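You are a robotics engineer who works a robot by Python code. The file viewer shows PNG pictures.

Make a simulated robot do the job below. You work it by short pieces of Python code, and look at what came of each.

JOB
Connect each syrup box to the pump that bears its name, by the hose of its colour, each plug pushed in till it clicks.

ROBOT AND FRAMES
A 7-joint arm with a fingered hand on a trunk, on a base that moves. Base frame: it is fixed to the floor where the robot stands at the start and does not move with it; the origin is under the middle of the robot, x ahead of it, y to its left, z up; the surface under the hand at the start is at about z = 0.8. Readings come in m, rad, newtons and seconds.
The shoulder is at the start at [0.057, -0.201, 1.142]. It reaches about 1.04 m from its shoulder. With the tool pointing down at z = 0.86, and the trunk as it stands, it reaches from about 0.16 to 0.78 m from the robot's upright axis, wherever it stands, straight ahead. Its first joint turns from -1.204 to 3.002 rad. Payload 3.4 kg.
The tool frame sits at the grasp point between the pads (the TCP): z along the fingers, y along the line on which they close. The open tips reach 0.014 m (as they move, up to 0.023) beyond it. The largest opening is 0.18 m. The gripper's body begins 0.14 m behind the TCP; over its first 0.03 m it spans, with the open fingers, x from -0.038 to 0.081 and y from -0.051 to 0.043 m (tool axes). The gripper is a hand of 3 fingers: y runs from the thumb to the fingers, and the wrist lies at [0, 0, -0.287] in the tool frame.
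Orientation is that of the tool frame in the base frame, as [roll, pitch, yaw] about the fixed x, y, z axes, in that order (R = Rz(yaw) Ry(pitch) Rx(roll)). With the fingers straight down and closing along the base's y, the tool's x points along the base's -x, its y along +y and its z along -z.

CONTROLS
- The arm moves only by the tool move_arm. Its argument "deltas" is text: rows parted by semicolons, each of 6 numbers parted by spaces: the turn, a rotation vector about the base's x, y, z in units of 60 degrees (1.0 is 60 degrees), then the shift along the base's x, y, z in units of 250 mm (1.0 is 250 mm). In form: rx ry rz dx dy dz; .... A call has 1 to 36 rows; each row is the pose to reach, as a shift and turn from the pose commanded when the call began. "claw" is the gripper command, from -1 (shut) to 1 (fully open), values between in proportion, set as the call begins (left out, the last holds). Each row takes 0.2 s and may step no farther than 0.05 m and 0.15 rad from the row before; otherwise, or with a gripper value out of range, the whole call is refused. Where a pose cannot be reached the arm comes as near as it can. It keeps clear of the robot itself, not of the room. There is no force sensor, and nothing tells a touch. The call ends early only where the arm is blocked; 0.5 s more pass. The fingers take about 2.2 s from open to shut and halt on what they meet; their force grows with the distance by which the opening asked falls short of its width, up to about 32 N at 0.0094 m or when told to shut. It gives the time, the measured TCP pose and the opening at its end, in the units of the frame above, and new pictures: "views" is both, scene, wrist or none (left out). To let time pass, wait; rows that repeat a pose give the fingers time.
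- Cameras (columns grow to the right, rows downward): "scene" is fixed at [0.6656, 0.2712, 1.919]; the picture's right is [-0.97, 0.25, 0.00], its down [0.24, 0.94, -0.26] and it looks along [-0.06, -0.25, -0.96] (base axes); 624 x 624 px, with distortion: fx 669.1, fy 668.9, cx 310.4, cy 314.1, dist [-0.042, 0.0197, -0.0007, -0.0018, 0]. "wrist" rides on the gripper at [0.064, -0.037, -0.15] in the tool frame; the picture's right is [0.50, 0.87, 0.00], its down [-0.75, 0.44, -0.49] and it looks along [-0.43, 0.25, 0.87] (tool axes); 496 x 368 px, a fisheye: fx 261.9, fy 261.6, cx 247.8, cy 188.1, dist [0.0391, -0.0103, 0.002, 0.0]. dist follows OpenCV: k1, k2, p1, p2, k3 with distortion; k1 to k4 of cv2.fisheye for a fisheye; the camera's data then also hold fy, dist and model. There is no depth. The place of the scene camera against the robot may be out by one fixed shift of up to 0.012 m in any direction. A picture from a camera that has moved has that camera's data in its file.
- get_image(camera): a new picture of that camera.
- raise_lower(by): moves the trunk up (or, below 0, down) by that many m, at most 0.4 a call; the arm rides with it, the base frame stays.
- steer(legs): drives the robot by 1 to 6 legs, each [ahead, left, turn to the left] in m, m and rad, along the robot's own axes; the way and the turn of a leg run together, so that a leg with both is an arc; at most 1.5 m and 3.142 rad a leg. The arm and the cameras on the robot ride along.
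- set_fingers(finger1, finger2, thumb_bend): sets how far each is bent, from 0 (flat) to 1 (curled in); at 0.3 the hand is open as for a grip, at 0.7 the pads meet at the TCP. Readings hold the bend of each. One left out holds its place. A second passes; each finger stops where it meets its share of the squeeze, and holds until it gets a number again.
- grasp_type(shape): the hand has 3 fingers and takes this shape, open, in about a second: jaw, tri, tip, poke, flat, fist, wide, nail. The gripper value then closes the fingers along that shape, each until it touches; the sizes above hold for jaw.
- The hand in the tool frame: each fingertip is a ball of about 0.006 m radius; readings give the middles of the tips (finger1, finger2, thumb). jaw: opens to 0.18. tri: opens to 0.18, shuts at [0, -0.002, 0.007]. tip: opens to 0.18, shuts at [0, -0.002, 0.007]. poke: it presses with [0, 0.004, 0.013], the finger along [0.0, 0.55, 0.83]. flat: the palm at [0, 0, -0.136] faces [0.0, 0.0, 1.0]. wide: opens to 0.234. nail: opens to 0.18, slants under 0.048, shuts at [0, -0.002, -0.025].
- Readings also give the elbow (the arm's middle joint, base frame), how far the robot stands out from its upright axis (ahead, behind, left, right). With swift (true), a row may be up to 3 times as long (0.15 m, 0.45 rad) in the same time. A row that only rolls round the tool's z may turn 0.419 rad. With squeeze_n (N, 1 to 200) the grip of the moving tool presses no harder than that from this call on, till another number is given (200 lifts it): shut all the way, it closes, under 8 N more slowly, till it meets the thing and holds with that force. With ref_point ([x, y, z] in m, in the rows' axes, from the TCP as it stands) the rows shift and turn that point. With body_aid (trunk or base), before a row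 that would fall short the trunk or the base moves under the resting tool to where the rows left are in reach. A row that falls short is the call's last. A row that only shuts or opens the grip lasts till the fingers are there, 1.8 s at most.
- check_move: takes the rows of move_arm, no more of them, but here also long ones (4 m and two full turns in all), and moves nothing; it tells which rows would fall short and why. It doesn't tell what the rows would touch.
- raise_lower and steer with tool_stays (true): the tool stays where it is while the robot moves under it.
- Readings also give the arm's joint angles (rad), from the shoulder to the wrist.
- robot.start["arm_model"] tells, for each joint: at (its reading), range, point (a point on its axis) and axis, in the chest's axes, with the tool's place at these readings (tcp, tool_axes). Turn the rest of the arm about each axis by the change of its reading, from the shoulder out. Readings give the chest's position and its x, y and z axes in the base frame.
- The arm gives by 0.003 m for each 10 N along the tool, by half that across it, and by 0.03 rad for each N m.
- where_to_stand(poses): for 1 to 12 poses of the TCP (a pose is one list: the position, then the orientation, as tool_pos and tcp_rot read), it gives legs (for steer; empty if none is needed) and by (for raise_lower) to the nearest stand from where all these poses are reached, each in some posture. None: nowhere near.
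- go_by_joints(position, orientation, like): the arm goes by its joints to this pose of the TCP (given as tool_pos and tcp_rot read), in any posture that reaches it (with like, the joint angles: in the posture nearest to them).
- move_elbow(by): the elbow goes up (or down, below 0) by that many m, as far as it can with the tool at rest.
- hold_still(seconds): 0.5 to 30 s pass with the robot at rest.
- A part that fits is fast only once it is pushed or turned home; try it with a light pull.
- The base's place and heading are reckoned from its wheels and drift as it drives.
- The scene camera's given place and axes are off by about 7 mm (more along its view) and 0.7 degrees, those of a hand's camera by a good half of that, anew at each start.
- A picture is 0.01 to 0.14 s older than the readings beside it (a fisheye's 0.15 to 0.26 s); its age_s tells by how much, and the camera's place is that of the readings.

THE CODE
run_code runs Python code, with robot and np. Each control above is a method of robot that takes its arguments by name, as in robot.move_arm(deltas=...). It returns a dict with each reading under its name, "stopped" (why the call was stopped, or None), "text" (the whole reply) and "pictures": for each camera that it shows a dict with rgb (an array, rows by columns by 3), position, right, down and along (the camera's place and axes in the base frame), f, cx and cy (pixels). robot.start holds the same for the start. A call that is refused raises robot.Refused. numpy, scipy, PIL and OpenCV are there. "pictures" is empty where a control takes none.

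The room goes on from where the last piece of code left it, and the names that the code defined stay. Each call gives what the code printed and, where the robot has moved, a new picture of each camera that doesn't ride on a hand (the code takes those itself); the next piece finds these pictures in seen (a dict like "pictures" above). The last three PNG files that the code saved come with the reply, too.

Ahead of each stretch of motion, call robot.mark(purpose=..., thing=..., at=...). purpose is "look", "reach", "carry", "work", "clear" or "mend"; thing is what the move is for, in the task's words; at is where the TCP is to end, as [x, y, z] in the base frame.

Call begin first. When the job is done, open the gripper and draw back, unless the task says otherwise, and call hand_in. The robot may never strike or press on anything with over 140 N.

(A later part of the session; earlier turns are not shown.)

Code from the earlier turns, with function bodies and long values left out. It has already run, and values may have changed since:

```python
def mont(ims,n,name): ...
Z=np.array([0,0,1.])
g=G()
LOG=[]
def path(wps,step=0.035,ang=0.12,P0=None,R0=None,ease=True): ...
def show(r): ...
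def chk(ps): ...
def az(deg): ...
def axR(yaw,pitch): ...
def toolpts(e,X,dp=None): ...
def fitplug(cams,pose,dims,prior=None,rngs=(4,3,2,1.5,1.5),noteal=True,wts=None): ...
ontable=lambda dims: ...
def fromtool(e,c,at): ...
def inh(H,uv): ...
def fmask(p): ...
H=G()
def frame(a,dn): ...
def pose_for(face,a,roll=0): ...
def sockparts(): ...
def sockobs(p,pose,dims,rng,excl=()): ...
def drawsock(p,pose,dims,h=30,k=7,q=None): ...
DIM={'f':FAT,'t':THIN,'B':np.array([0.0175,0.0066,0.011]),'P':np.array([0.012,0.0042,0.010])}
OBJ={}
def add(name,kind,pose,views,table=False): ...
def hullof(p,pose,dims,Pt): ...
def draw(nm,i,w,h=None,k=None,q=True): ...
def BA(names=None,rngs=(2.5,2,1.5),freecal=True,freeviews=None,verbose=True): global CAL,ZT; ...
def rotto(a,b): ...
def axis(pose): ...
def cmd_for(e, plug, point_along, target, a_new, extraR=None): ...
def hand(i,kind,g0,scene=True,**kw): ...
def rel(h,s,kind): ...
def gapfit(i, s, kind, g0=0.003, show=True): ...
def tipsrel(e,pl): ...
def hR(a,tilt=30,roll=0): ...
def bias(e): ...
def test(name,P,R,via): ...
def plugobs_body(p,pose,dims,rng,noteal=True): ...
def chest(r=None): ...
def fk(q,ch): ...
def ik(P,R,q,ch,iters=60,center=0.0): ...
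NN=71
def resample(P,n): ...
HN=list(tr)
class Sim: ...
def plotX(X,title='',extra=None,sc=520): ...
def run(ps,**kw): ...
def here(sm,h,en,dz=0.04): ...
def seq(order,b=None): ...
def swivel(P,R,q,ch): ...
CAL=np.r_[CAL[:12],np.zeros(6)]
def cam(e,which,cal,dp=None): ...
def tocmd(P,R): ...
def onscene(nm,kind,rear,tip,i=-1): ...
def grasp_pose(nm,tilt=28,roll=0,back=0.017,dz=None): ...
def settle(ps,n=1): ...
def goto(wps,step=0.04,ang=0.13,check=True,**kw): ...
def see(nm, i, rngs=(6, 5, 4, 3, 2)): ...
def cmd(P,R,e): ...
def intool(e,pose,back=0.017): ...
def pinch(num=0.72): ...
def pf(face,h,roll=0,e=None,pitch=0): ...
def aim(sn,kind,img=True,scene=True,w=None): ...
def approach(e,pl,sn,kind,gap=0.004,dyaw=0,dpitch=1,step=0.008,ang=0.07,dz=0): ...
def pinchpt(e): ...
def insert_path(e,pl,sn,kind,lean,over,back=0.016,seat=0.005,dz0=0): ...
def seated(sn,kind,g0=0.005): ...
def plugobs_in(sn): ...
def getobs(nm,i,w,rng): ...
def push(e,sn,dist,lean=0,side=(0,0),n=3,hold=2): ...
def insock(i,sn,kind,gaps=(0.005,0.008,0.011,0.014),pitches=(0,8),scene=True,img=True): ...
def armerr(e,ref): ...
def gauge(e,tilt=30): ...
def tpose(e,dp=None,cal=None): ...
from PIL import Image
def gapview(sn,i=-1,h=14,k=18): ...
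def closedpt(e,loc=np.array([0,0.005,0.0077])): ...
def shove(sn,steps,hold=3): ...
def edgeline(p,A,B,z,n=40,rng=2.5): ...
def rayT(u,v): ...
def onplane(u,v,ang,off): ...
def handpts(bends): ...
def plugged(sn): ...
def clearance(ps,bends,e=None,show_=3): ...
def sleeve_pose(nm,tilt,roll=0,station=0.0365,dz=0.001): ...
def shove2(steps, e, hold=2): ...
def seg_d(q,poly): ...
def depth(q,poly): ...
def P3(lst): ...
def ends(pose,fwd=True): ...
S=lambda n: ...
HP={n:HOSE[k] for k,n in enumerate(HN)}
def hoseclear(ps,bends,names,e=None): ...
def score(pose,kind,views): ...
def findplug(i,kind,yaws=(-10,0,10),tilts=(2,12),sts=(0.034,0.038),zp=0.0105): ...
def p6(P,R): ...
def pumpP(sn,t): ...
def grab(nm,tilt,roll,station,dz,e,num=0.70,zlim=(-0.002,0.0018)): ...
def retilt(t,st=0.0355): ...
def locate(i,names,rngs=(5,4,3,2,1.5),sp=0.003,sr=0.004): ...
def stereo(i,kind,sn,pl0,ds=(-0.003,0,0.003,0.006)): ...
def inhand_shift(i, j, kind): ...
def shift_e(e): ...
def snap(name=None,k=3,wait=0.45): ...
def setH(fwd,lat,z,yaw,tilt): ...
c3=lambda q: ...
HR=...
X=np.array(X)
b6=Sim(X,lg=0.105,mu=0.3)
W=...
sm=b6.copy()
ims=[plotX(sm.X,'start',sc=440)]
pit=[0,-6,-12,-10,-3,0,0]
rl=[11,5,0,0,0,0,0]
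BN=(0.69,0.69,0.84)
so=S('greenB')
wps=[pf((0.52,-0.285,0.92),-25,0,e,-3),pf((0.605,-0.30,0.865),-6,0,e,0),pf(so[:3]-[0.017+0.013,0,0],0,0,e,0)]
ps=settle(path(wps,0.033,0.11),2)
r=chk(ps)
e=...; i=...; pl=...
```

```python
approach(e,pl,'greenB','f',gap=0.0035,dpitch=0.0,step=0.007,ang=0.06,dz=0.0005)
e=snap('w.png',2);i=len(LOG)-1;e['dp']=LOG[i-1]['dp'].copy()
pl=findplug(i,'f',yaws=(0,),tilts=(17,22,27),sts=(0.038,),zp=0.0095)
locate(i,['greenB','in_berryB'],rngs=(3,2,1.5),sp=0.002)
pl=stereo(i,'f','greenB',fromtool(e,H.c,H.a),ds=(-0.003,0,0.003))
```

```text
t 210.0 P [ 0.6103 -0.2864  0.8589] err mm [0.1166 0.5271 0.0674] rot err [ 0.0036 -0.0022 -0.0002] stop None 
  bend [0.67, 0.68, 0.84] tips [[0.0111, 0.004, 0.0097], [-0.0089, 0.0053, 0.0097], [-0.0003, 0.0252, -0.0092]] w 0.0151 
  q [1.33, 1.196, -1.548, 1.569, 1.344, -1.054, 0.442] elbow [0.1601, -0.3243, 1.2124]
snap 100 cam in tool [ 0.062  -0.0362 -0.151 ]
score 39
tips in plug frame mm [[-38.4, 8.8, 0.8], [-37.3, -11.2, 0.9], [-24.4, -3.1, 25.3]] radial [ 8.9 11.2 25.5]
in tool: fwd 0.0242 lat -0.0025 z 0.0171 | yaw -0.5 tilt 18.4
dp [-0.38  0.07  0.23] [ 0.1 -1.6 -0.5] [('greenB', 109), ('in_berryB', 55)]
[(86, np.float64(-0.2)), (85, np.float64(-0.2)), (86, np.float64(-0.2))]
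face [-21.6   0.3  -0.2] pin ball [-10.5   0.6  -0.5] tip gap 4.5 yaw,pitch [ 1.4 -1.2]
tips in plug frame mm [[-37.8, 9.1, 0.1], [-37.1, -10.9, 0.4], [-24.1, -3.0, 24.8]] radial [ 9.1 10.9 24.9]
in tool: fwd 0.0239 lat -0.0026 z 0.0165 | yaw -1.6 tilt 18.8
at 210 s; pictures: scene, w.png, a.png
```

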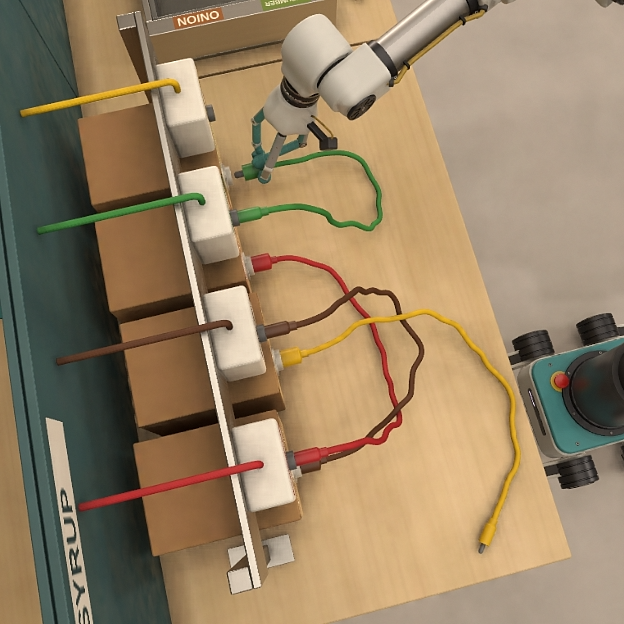

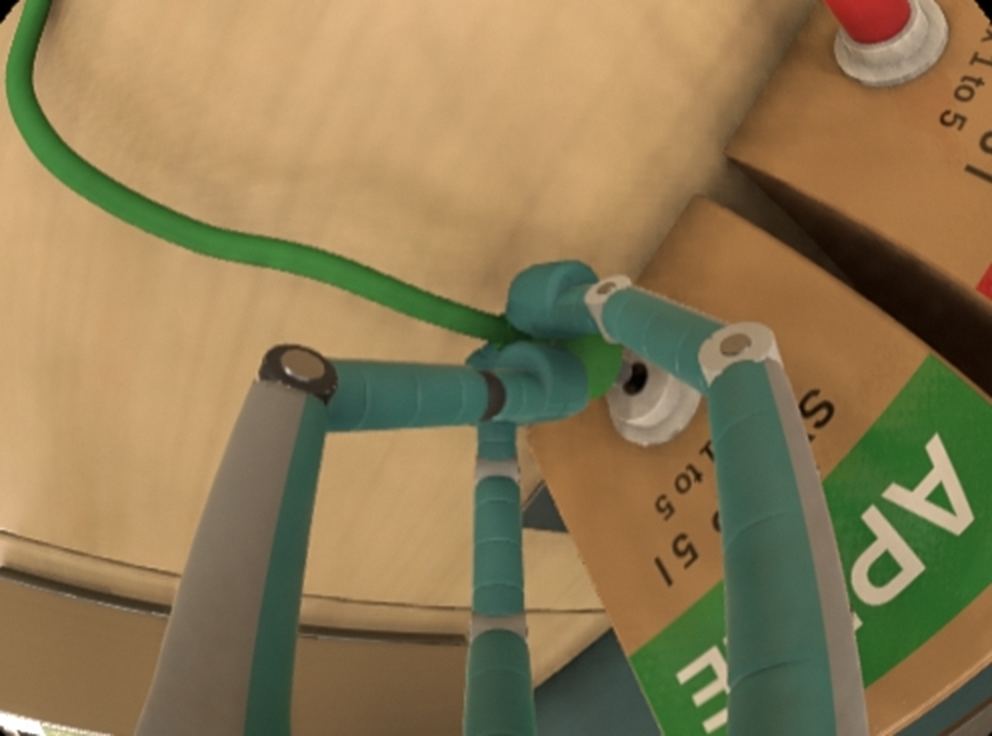

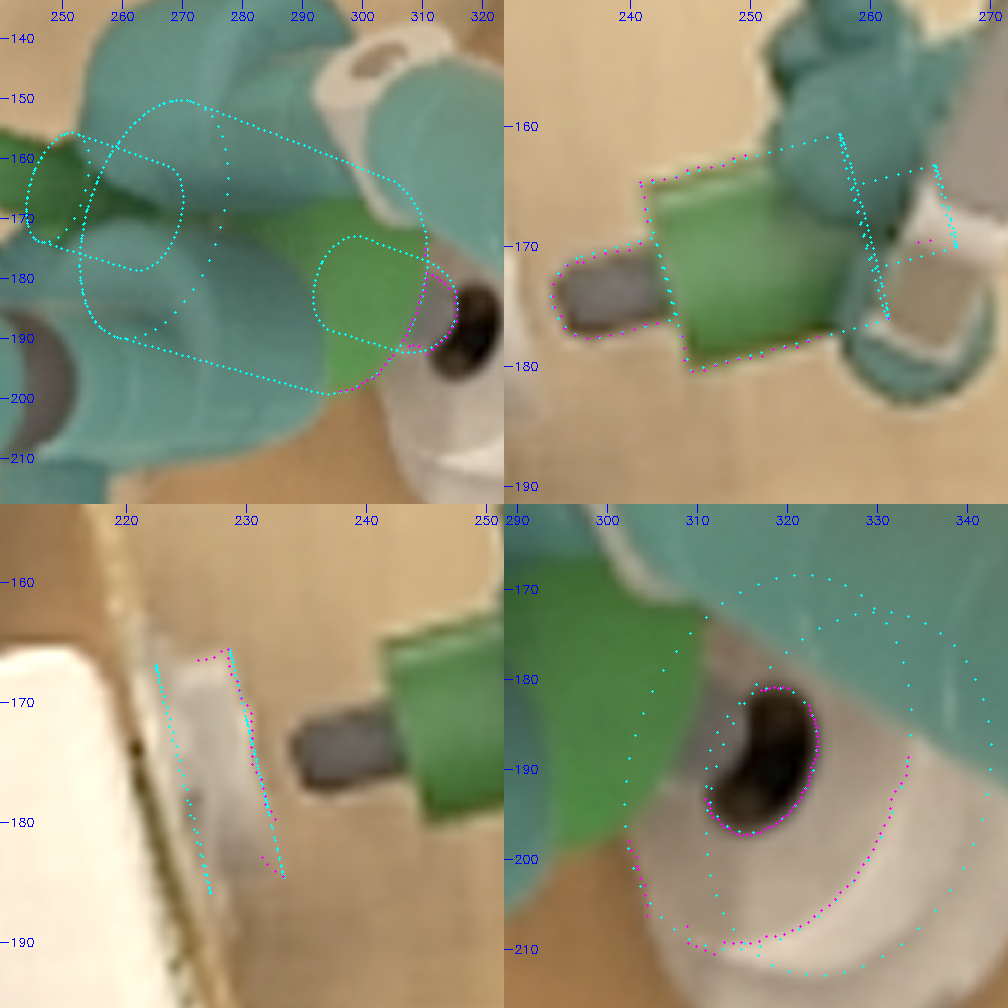

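```python
robot.mark(purpose='work',thing='green hose, fat plug into APPLE box',at=[0.642,-0.286,0.86])
eref=len(LOG)-1;so=S('greenB');dp0=e['dp'].copy()
shove2([(2.5,-0.3,0.3),(6,-0.3,0.3),(10,0,0),(14,0.4,-0.3),(18,0.7,-0.1),(22,1.0,0.4),(26,1.4,1.0),(30,1.8,1.5),(34,2.2,2.1),(37,2.5,2.5),(39,2.7,2.8)],e,3)
e=snap('w.png',2);i=len(LOG)-1;e['dp']=dp0.copy();gapview('greenB');print(armerr(e,eref),((pinchpt(e)-so[:3])*1000).round(1),((pinchpt(LOG[eref])-so[:3])*1000).round(1))
```

```text
t 213.3 P [ 0.6406 -0.2833  0.8567] err mm [-8.5834  0.9271 -4.9326] rot err [-0.0002  0.0168 -0.004 ] stop None 
  bend [0.7, 0.69, 0.84] tips [[0.0101, -0.0024, 0.0071], [-0.0107, -0.0021, 0.0066], [-0.0003, 0.0252, -0.0092]] w 0.0184 
  q [1.339, 1.089, -1.531, 1.417, 1.377, -1.089, 0.384] elbow [0.1935, -0.2995, 1.206]
snap 101 cam in tool [ 0.0617 -0.0363 -0.1508]
[-8.5  0.5 -5.1] [-36.1   0.2  -0.9] [-59.   -1.5   0.8]
at 213 s; pictures: scene, w.png, a.png
```

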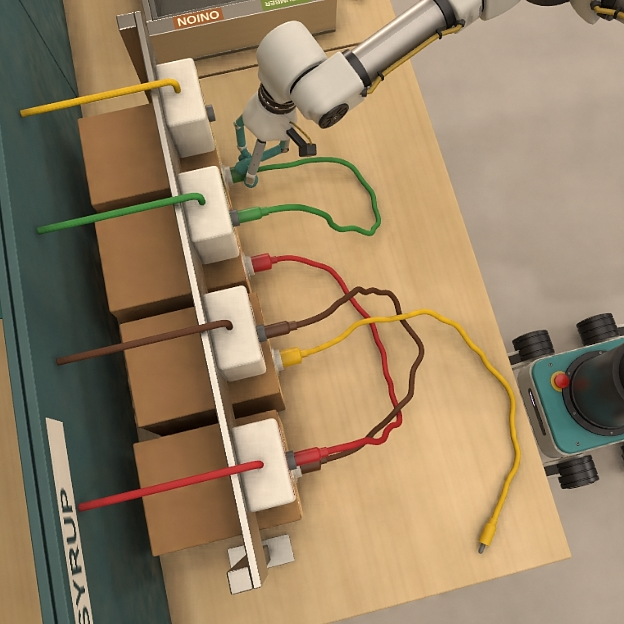

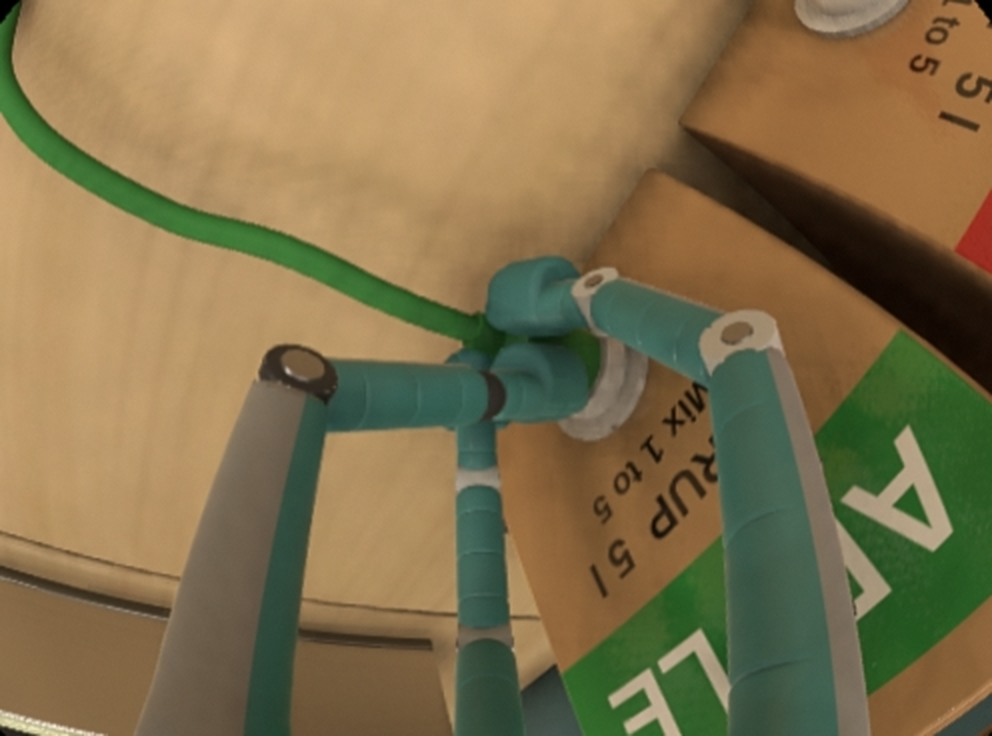

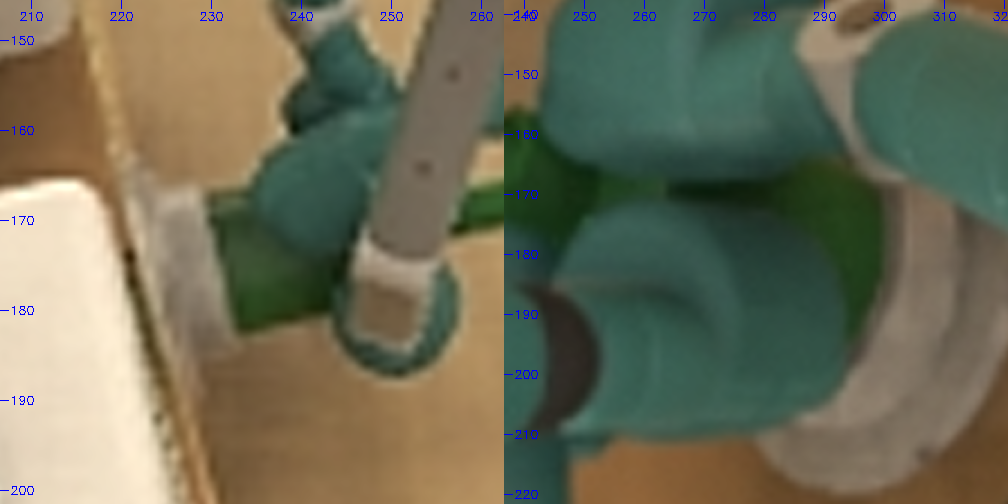

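```python
robot.mark(purpose='work',thing='light pull on green plug in APPLE box',at=[0.629,-0.286,0.858])
shove2([(-6,-0.5,-1),(-12,-1,-2),(-17.5,-1.4,-3),(-20.5,-1.5,-3.3)],e,2)
e=snap('w.png',2);i=len(LOG)-1;e['dp']=dp0.copy();gapview('greenB');print(armerr(e,eref),((pinchpt(e)-so[:3])*1000).round(1))
Image.fromarray(e['s']['rgb'][120:624,200:580]).resize((1140,1512),Image.BICUBIC).save('w.png')
```

```text
t 214.6 P [ 0.6278 -0.2847  0.8567] err mm [-0.8834  1.0271 -1.6326] rot err [ 0.0026  0.0028 -0.0002] stop None 
  bend [0.67, 0.66, 0.84] tips [[0.0099, 0.0095, 0.0096], [-0.0112, 0.0101, 0.009], [-0.0003, 0.0252, -0.0092]] w 0.0108 
  q [1.33, 1.138, -1.545, 1.489, 1.36, -1.058, 0.414] elbow [0.1805, -0.3157, 1.2076]
snap 102 cam in tool [ 0.0645 -0.0368 -0.1496]
[-1.   1.9 -2.5] [-36.8  -0.2  -0.3]
at 215 s; pictures: scene, a.png, w.png
```

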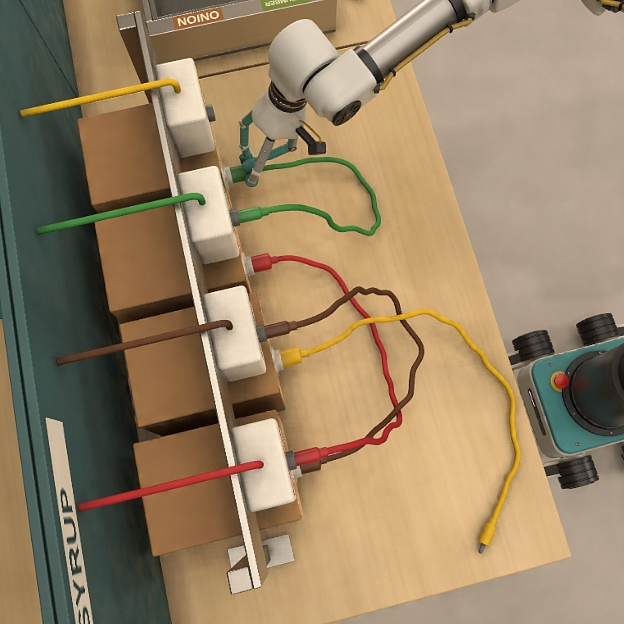

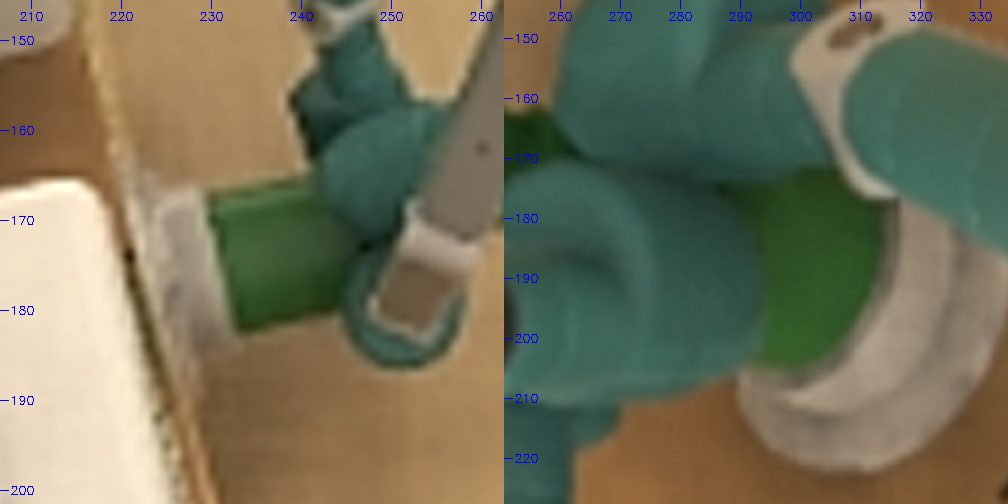

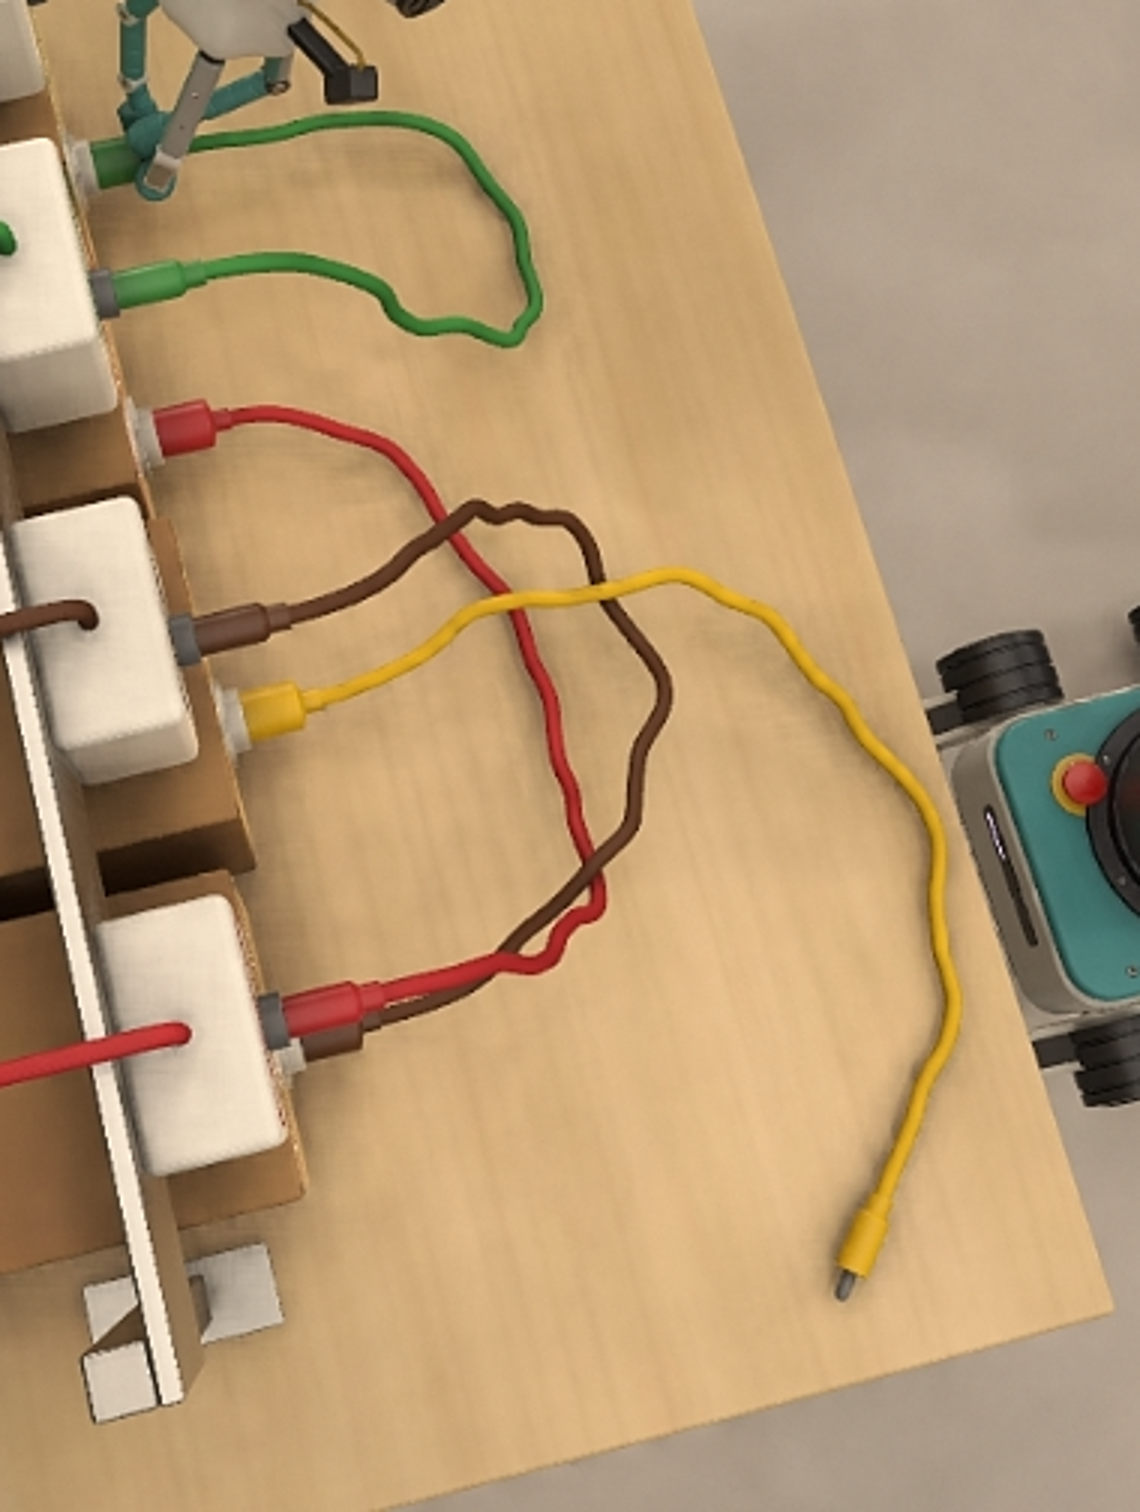

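```python
plugged('greenB')
ps_=cam(LOG[102],'s',CAL);c3=lambda q:(200+(q[0]+.5)/3-.5,120+(q[1]+.5)/3-.5)
onscene('yt4','t',(491,524),(480,553.5),102);OBJ['yt4']['pose'],_=fitplug([ps_],S('yt4'),DIM['t'],ontable(DIM['t']),rngs=(3,2,1.5))
mont([draw('yt4',102,'s',28,10)],1,'a.png')
HB=np.vstack([ends(S('colaB')),P3([(470,985,.842),(510,945,.84),(560,900,.835),(600,862,.83),(632,820,.82),(640,750,.812),(665,690,.81),(645,650,.815),(603,590,.835),(590,545,.855),(570,518,.875),(520,512,.93),(497,515,.96),(473,508,.985),(420,545,1.02),(375,585,1.04)]),ends(S('colaP'),False)])
HG=np.vstack([ends(S('greenB')),P3([(260,135,.845),(330,122,.838),(400,118,.83),(455,140,.825),(490,185,.82),(520,235,.82),(535,300,.83),(515,340,.86),(470,327,.91),(420,325,.97),(385,290,1.0),(340,270,1.025),(280,260,1.045)]),ends(S('greenP'),False)])
HY=np.vstack([ends(S('lemonB')),P3([(380,678,.847),(440,640,.846),(490,605,.846),(550,598,.846),(603,590,.845),(680,577,.835),(760,610,.82),(830,690,.808),(900,775),(935,830),(938,920),(952,1010),(925,1090),(900,1150)]),ends(S('yt4'),False)])
X=[]
for n,Hh in zip(HN,(HB,HR,HG,HY)): Q,L=resample(Hh,NN);X.append(Q);HP[n]=Q;print(n,round(L,3))
X=np.array(X)
b8=Sim(X,lg=0.105,mu=0.3)
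for h,en,sn in [(0,'f','colaB'),(0,'t','colaP'),(1,'f','berryB'),(1,'t','berryP'),(3,'f','lemonB'),(2,'t','greenP'),(2,'f','greenB')]: b8.pin[(h,en)]=(S(sn)[:3].copy(),np.array([1.,0,0]))
b8.L[:]*=(0.722/b8.L.sum(1))[:,None]
b8.run(0.4)
W=[([0.425,0.39,0.86],48),([0.43,0.26,0.97],22),([0.45,0.05,1.05],-18),([0.47,-0.15,1.06],-42),([0.56,-0.28,1.05],-25),([0.62,-0.297,1.05],-6),([0.655,-0.291,1.05],0),([0.684,-0.291,1.05],0)]
sm=b8.copy();ims=[plotX(X,'traced',sc=440)]
for a,b in ((0,3),(3,5),(5,8)):
    sm.move('yellow','t',W[a:b],0.2);ims.append(plotX(sm.X,str(b),sc=440));d=np.linalg.norm(np.diff(sm.X[3],axis=0),axis=1)-sm.L[3];print(sm.X[...,0].min().round(3),'tension N',(1500*np.median(d[40:60])).round(2))
mont(ims,2,'b.png')
```

```text
fit [0.4264 0.4094 0.8083] [48.2187 -0.023 ] n [77] rms 0.78
brown 0.744
red 0.744
green 0.71
yellow 0.725
0.289 tension N 0.03
0.394 tension N 0.07
0.434 tension N 0.13
at 215 s; pictures: a.png, b.png
```

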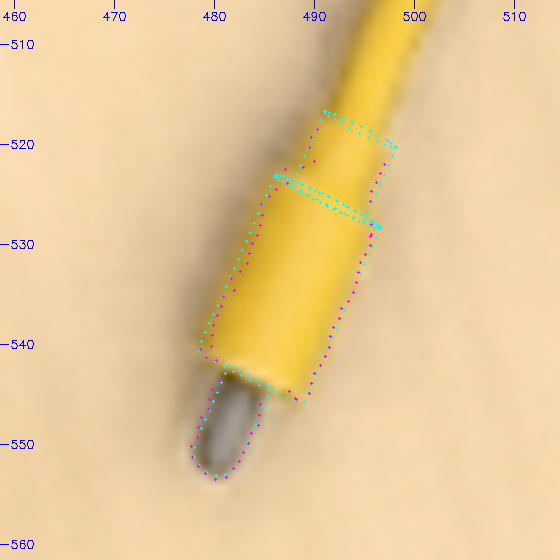

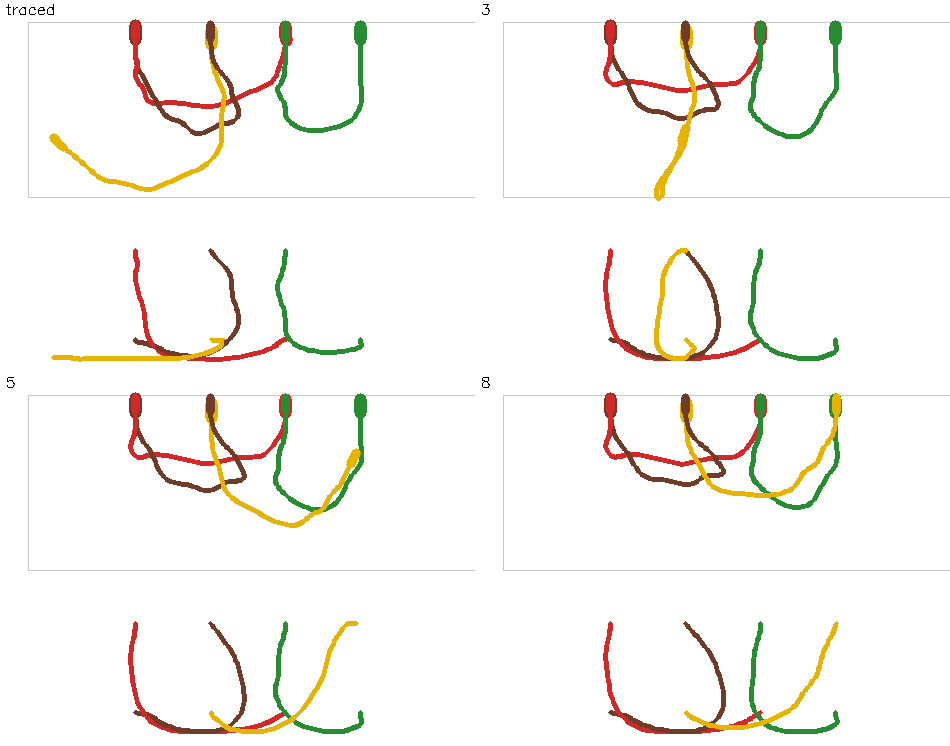

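```python
eF=LOG[100];BN=(0.625,0.625,0.82)
Pg,Rg=sleeve_pose('yt4',17,0,station=0.0362,dz=0.0);Pc,Rc_=cmd(Pg,Rg,LOG[95]);Ph=Pc-Rc_[:,2]*0.03
wps=[(g.P+[-0.012,0,0.035],g.R),(np.array([0.50,-0.27,0.975]),hR(az(4),11,0)),(np.array([0.425,-0.11,1.02]),hR(az(14),3,0)),(np.array([0.41,0.12,0.985]),hR(az(30),4,0)),(np.array([0.393,0.31,0.895]),hR(az(44),14,0)),(Ph,Rc_)]
ps=settle(path(wps,0.046,0.13),2);print(len(ps));clearance(ps,BN,eF);hoseclear(ps[1:],BN,['brown','red','green','yellow'],eF);r=chk(ps+[(Pc,Rc_)])
```

```text
25
clear mm [('pluggreenB', np.float64(9.5), 'row', 0, 'pt', 17), ('table', np.float64(33.6), 'row', 23, 'pt', 17), ('greenB', np.float64(33.9), 'row', 0, 'pt', 16), ('boxgreenB', np.float64(38.9), 'row', 0, 'pt', 11)]
hoses {'brown': (75, 'row', 11, 'pt', 29), 'red': (87, 'row', 17, 'pt', 29), 'green': (49, 'row', 0, 'pt', 17), 'yellow': (24, 'row', 22, 'pt', 17)}
every row is in reach
fingertips at the last pose, as now bent (base frame): [[0.396, 0.396, 0.809], [0.412, 0.382, 0.809], [0.409, 0.396, 0.831]]
at 215 s; pictures: scene
```

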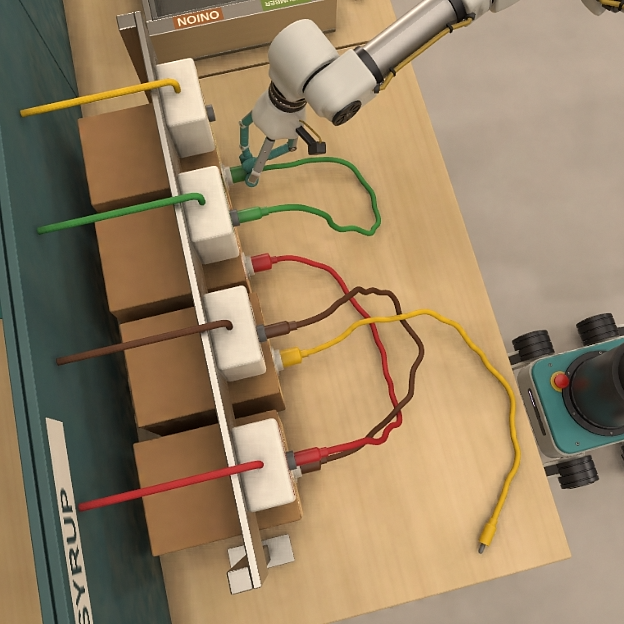

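```python
robot.mark(purpose='clear',thing='green hose plug in APPLE box',at=[0.616,-0.286,0.893])
g.last=robot.set_fingers(finger1=0.625,finger2=0.625,thumb_bend=0.82);show(g.last)
robot.mark(purpose='reach',thing='yellow hose, thin plug',at=Pc.round(3).tolist())
run(ps)
e=snap('w.png',2);i=len(LOG)-1
see('yt4',i);BA(['yt4'],freecal=False,freeviews=[i])
mont([draw('yt4',i,'w',42,8)],1,'a.png')
```

```text
t 216.0 P [ 0.6283 -0.2849  0.8592] err mm [-0.3834  0.8271  0.8674] rot err [ 0.0026 -0.0022 -0.0012] stop None 
  bend [0.62, 0.62, 0.82] tips [[0.0188, 0.0148, 0.0089], [-0.0197, 0.0152, 0.009], [-0.0006, 0.0219, -0.0073]] w 0.0105 
  q [1.33, 1.14, -1.543, 1.491, 1.358, -1.054, 0.414] elbow [0.1807, -0.3126, 1.2114]
t 221.3 P [0.3862 0.3741 0.844 ] err mm [-3.1215  0.9994 -0.2198] rot err [ 0.0007  0.001  -0.0038] stop None 
  bend [0.62, 0.62, 0.82] tips [[0.0206, 0.0117, 0.0059], [-0.0215, 0.0112, 0.0073], [-0.0002, 0.0222, -0.0072]] w 0.012 
  q [1.279, 0.279, -1.752, 2.135, 0.901, -1.375, 1.093] elbow [0.3543, -0.0553, 1.1329]
snap 103 cam in tool [ 0.0638 -0.0372 -0.1501]
fit [0.4285 0.4097 0.8081] [49.5346 -0.6391] n [58] rms 0.51
yt4 moved by [ 2.1  0.3 -0.2]
rms px 0.4114102700899878 134
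103 [ 0.      0.0003  0.0002 -0.0008  0.0004 -0.0004]
yt4 [0.4268 0.4096 0.8086] [49.2 -1.3] sd [0.3 0.3 0.4] [0.4 0.8]
at 221 s; pictures: scene, w.png, a.png
```

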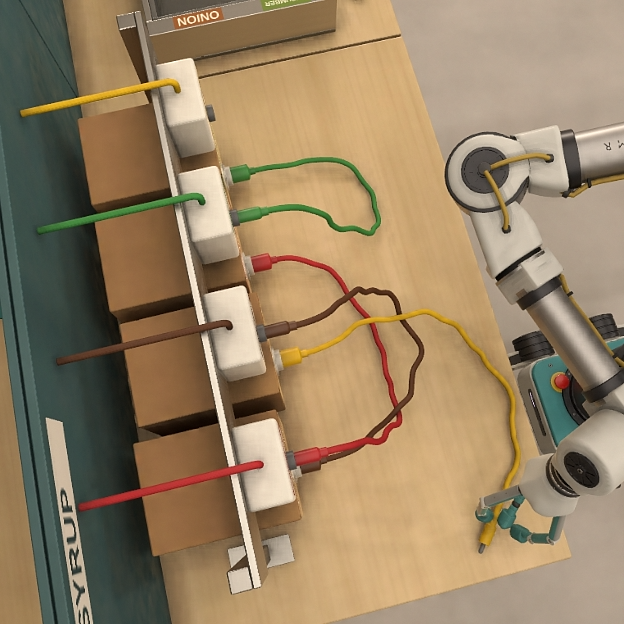

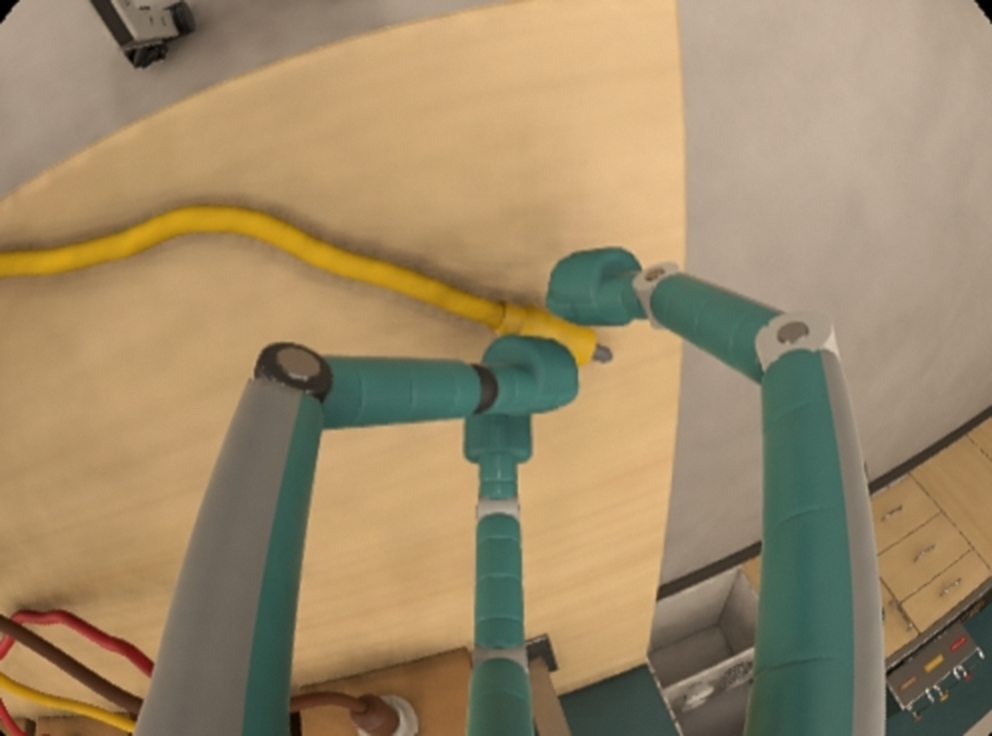

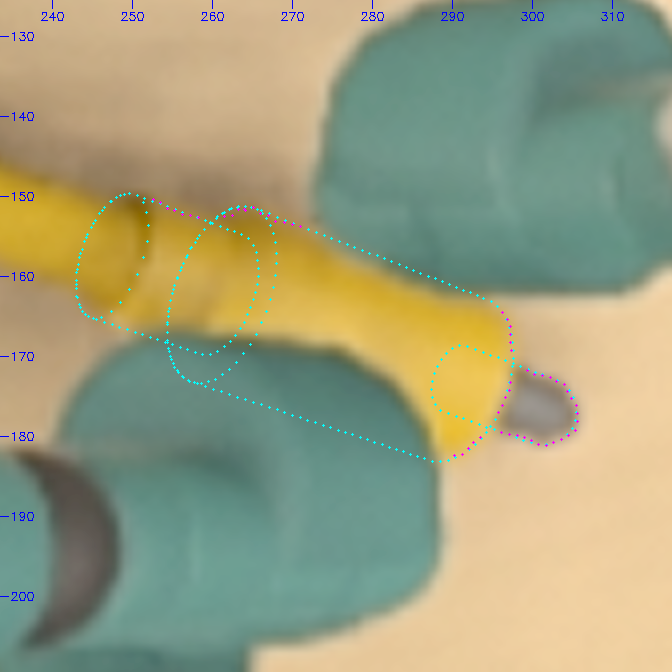

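```python
e=grab('yt4',17,0,0.0362,-0.0008,e,zlim=(-0.003,0.0018))
```

```text
clear mm [('table', np.float64(3.4), 'row', 4, 'pt', 17), ('plugcolaB', np.float64(226.1), 'row', 4, 'pt', 23), ('boxcolaB', np.float64(243.0), 'row', 4, 'pt', 23), ('colaB', np.float64(250.1), 'row', 4, 'pt', 23)]
t 223.5 P [0.398  0.3782 0.8145] err mm [-0.5377  0.4715 -0.184 ] rot err [ 0.0035 -0.0009 -0.0027] stop None 
  bend [0.62, 0.62, 0.82] tips [[0.0206, 0.0117, 0.0059], [-0.0215, 0.0112, 0.0073], [-0.0002, 0.0222, -0.0072]] w 0.012 
  q [1.251, 0.271, -1.792, 2.061, 0.862, -1.309, 1.045] elbow [0.3496, -0.0491, 1.1255]
snap 104 cam in tool [ 0.061  -0.0367 -0.1512]
tips in plug frame mm [[-30.7, 15.8, 2.3], [-30.8, -26.3, 0.8], [-24.9, -5.0, 18.0]] radial [15.9 26.3 18.7]
first contact point [-34.7  -4.8  -0.5]
NOT CLOSED
at 223 s; pictures: scene, a.png
```

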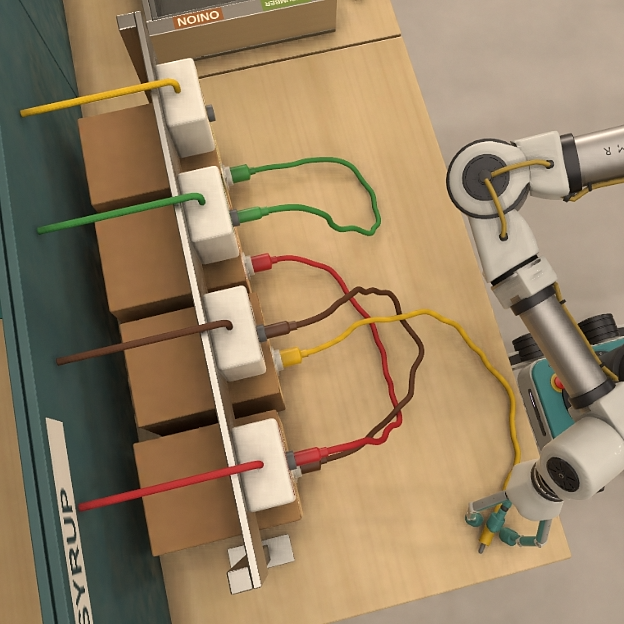

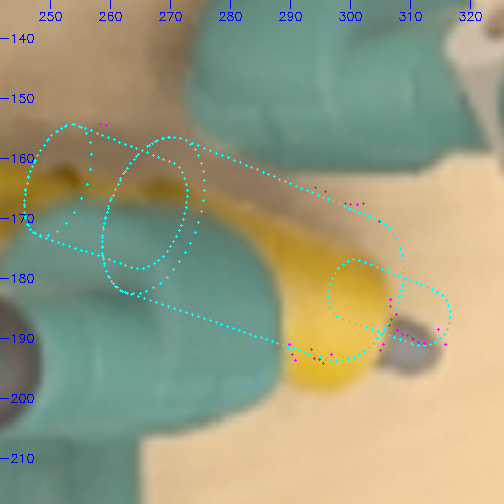

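```python
g0=S('yt4').copy();g0[:3]+=np.cross(axis(g0),Z)*0.0035
pp,_=fitplug([cam(e,'w',CAL)],g0,DIM['t'],ontable(DIM['t']),rngs=(3,2,1.5));tipsrel(e,pp)
T=((toolpts(e,[0,0.007,0.0072])-pp[:3])@axR(*pp[3:]))[0];print('first contact point',(T*1000).round(1))
if abs(T[1])<0.003 and -0.039<T[0]<-0.034:
    pinch(0.70)
    e=snap('w.png',2);i=len(LOG)-1;findplug(i,'t')
    mont([draw('h%d'%i,i,'w',42,6),draw('h%d'%i,i,'s',21,12)],2,'a.png')
```

```text
fit [0.432  0.4082 0.8081] [49.4397 -0.4671] n [105] rms 0.62
tips in plug frame mm [[-32.9, 20.8, 3.2], [-33.1, -21.3, 1.7], [-27.0, -0.0, 18.9]] radial [21.  21.4 18.9]
first contact point [-37.1   0.2   0.5]
t 224.6 P [0.3984 0.3781 0.8157] err mm [-0.1377  0.3715  1.016 ] rot err [ 0.0077 -0.0005 -0.0047] stop None 
  bend [0.68, 0.68, 0.82] tips [[0.0095, 0.0032, 0.0095], [-0.0097, 0.0029, 0.0085], [-0.0002, 0.0222, -0.0072]] w 0.0115 
  q [1.253, 0.271, -1.792, 2.061, 0.862, -1.309, 1.045] elbow [0.3496, -0.0491, 1.1255]
snap 105 cam in tool [ 0.0633 -0.0355 -0.1507]
score 60
tips in plug frame mm [[-37.8, 10.1, 1.2], [-39.0, -9.1, 2.1], [-23.7, -0.1, 21.9]] radial [10.2  9.3 21.9]
in tool: fwd 0.0235 lat -0.0002 z 0.0157 | yaw -2.1 tilt 13.8
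at 225 s; pictures: scene, w.png, a.png
```

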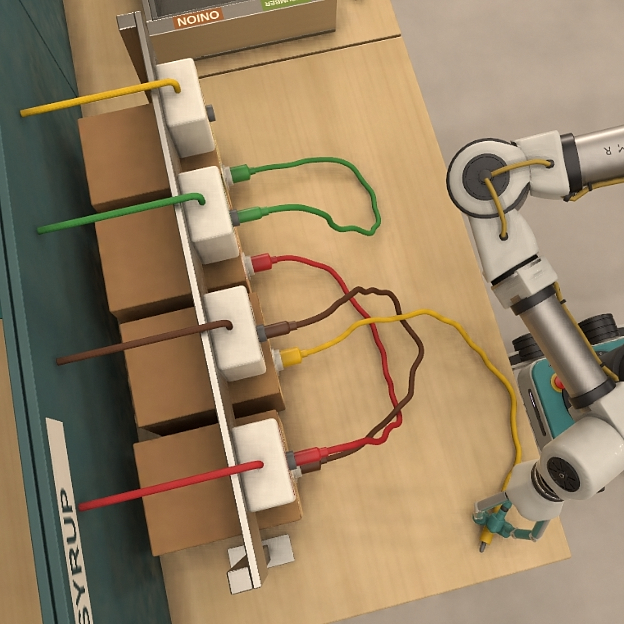

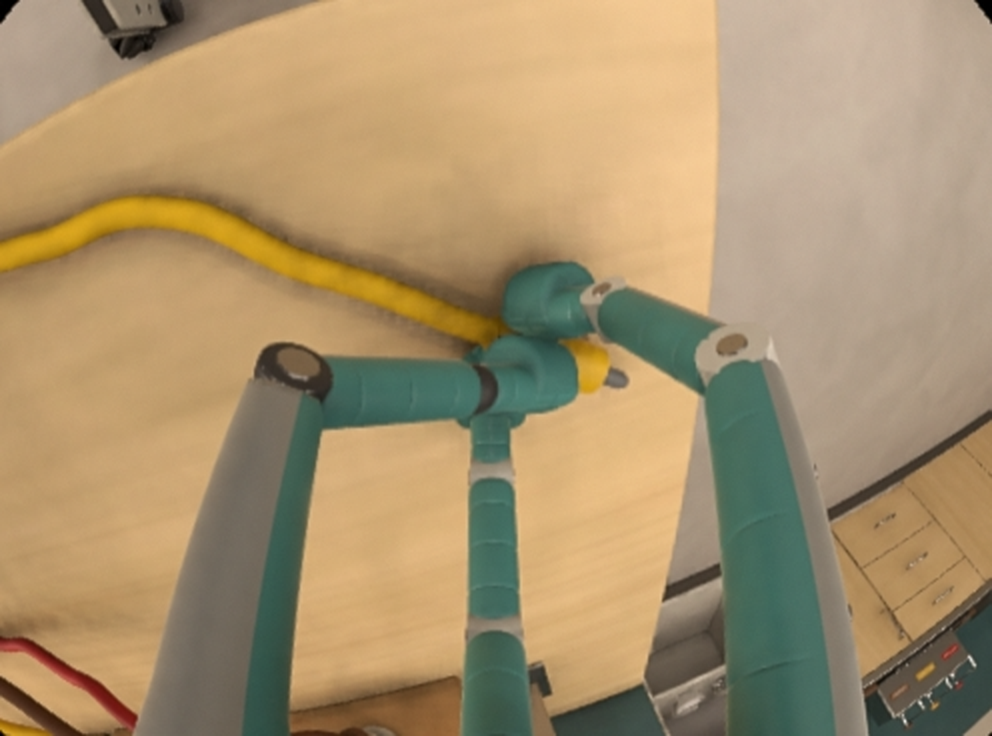

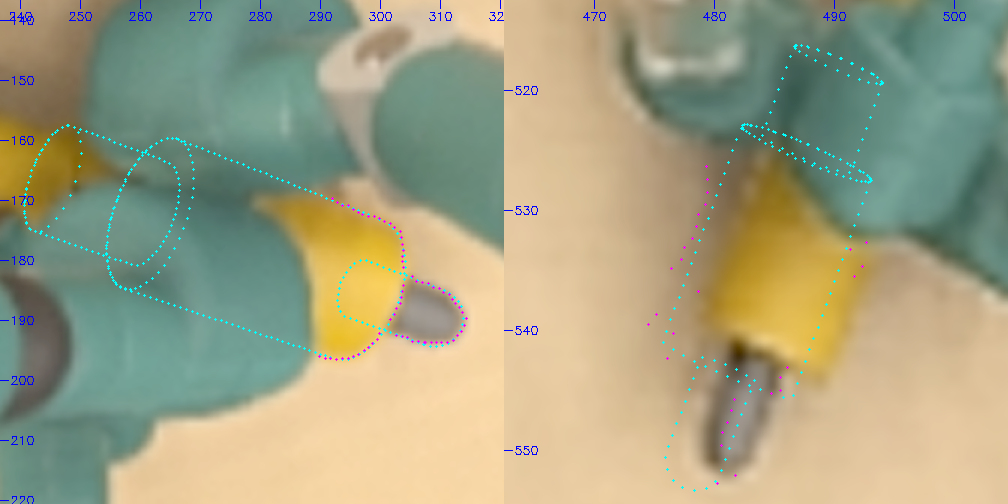

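```python
w0=pf((0.428,0.40,0.85),48,0,e)
setH(0.027,-0.001,0.0100,-1,7);so=S('lemonP');so[3:]=0;BN=(0.69,0.69,0.82)
W2=[((0.435,0.27,0.97),22,-3),((0.45,0.05,1.05),-16,-7),((0.475,-0.15,1.06),-38,-5),((0.56,-0.28,1.053),-22,0),((0.62,-0.297,1.05),-5,0),(so[:3]-[0.0165+0.013,0,0],0,0)]
wps=[w0]+[pf(w[0],w[1],0,e,w[2]) for w in W2]
ps=settle(path(wps,0.035,0.12),2);print(len(ps));clearance(ps,BN,e);hoseclear(ps,BN,['brown','red','green'],e);r=chk(ps[:35]+[pf(so[:3]+[0.012,0,0],0,0,e)])
if 'every row' in r['text']:
    robot.mark(purpose='carry',thing='yellow hose, thin plug to LEMON pump',at=[0.607,-0.287,1.058])
    run(ps)
    e=snap('w.png',2);i=len(LOG)-1;pl=findplug(i,'t',tilts=(-2,5,12),zp=0.0085)
    mont([draw('h%d'%i,i,'w',42,6),draw('h%d'%i,i,'s',21,12),draw('lemonP',i,'w',28,9)],3,'a.png')
```

```text
29
clear mm [('table', np.float64(21.1), 'row', 0, 'pt', 35), ('lemonP', np.float64(48.4), 'row', 27, 'pt', 53), ('pumplemonP', np.float64(53.9), 'row', 27, 'pt', 5), ('tubelemonP', np.float64(80.8), 'row', 27, 'pt', 54)]
hoses {'brown': (112, 'row', 14, 'pt', 11), 'red': (119, 'row', 5, 'pt', 29), 'green': (92, 'row', 19, 'pt', 11)}
every row is in reach
fingertips at the last pose, as now bent (base frame): [[0.651, -0.279, 1.047], [0.651, -0.298, 1.048], [0.668, -0.288, 1.066]]
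t 231.3 P [ 0.6054 -0.2868  1.0548] err mm [-0.3047  1.7894 -1.8075] rot err [-0.0021 -0.0058  0.0015] stop None 
  bend [0.68, 0.68, 0.82] tips [[0.0095, 0.0032, 0.0095], [-0.0097, 0.0029, 0.0085], [-0.0002, 0.0222, -0.0072]] w 0.0116 
  q [1.566, 1.075, -1.3, 1.428, 1.459, -1.688, 0.347] elbow [0.2059, -0.3059, 1.2626]
snap 106 cam in tool [ 0.0633 -0.0371 -0.1519]
score 73
tips in plug frame mm [[-36.1, 9.1, -1.6], [-37.0, -10.0, -0.4], [-19.0, -0.9, 16.8]] radial [ 9.3 10.  16.9]
in tool: fwd 0.0226 lat -0.0009 z 0.0097 | yaw -1.6 tilt 5.1
at 231 s; pictures: scene, w.png, a.png
```

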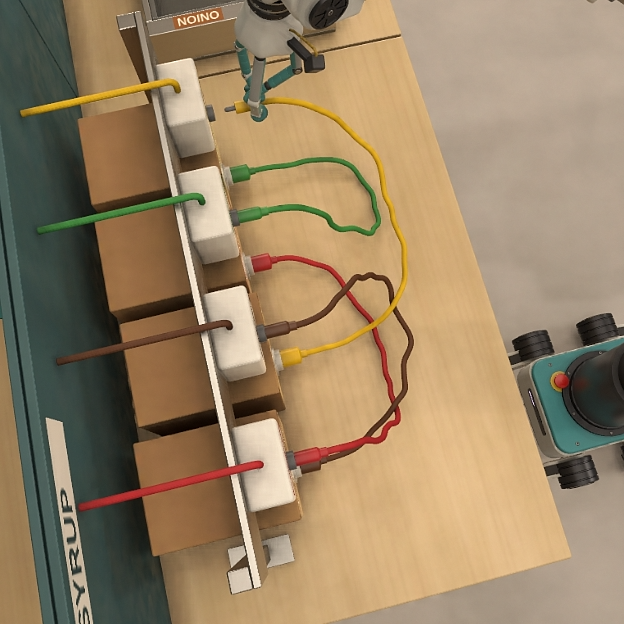

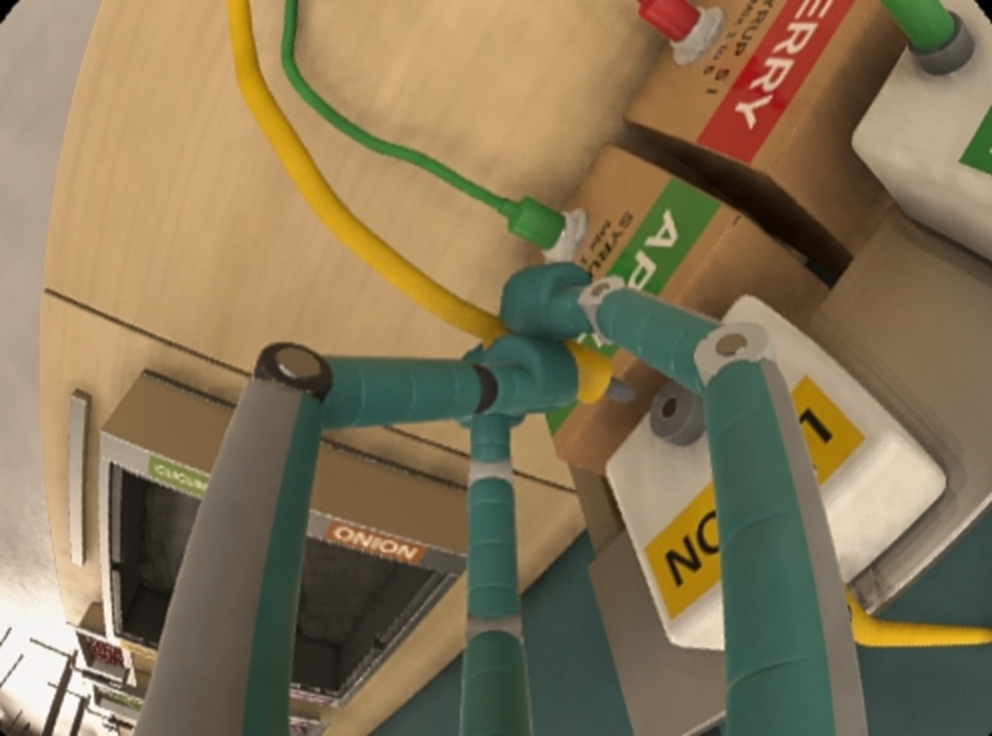

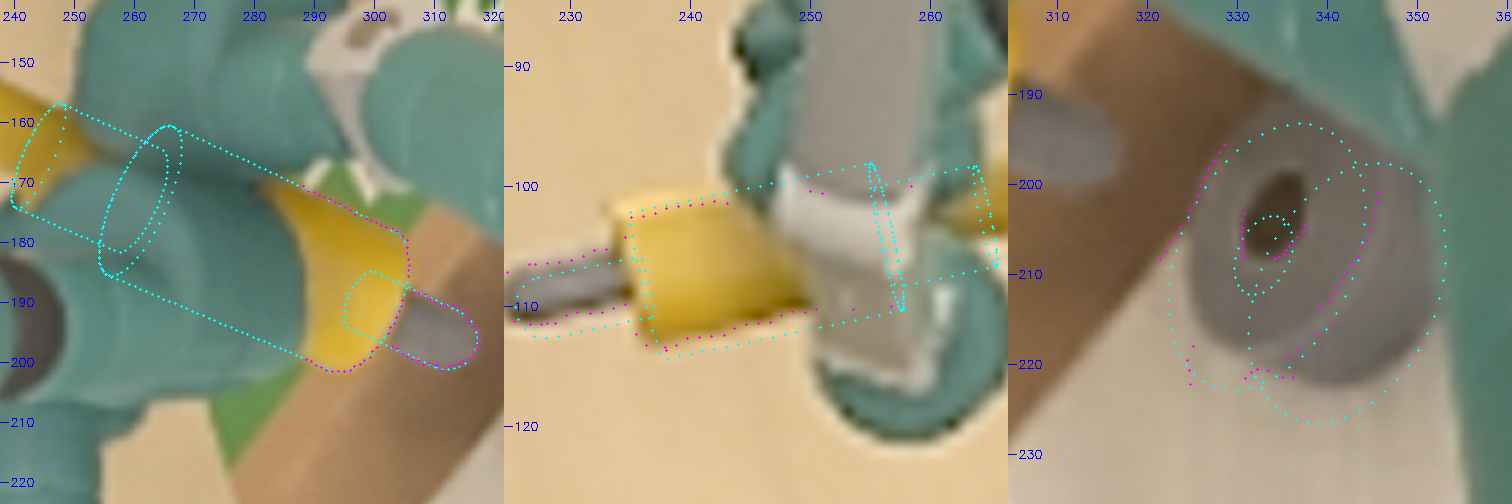

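```python
import inspect
print(len(LOG), i, list(OBJ.keys()))
print(S('lemonP'),S('greenB'),S('greenP') if 'greenP' in OBJ else None)
```

```text
107 106 ['bf', 'gf', 'rt', 'yt', 'h10', 'colaB', 'lemonB', 'berryP', 'h11', 'bfin', 'berryB', 'greenB', 'colaP', 'greenP', 'lemonP', 'yf', 'rf', 'gt', 'bt', 'h28', 'h29', 'h30', 'h31', 'h32', 'h33', 'h34', 'h35', 'h36', 'h37', 'h38', 'h39', 'h40', 'h41', 'h43', 'h44', 'h45', 'h46', 'h48', 'h49', 'h50', 'bt2', 'h58', 'h59', 'h60', 'h61', 'h62', 'h63', 'rf2', 'h68', 'h69', 'h70', 'h71', 'rt2', 'gf2', 'yt2', 'gt2', 'h76', 'h77', 'h78', 'rt3', 'h82', 'tmp2', 'h83', 'in_colaB', 'in_lemonB', 'in_berryB', 'in_colaP', 'h84', 'h85', 'h90', 'h91', 'h92', 'gf3', 'yt3', 'h97', 'h98', 'h99', 'h100', 'yt4', 'h105', 'h106']
[ 0.6836 -0.291   1.0502  0.      0.    ] [ 0.6804 -0.2902  0.849   0.      0.    ] [ 0.6839 -0.1196  1.0503  0.      0.    ]
at 231 s; pictures: none, as the robot has not moved
```

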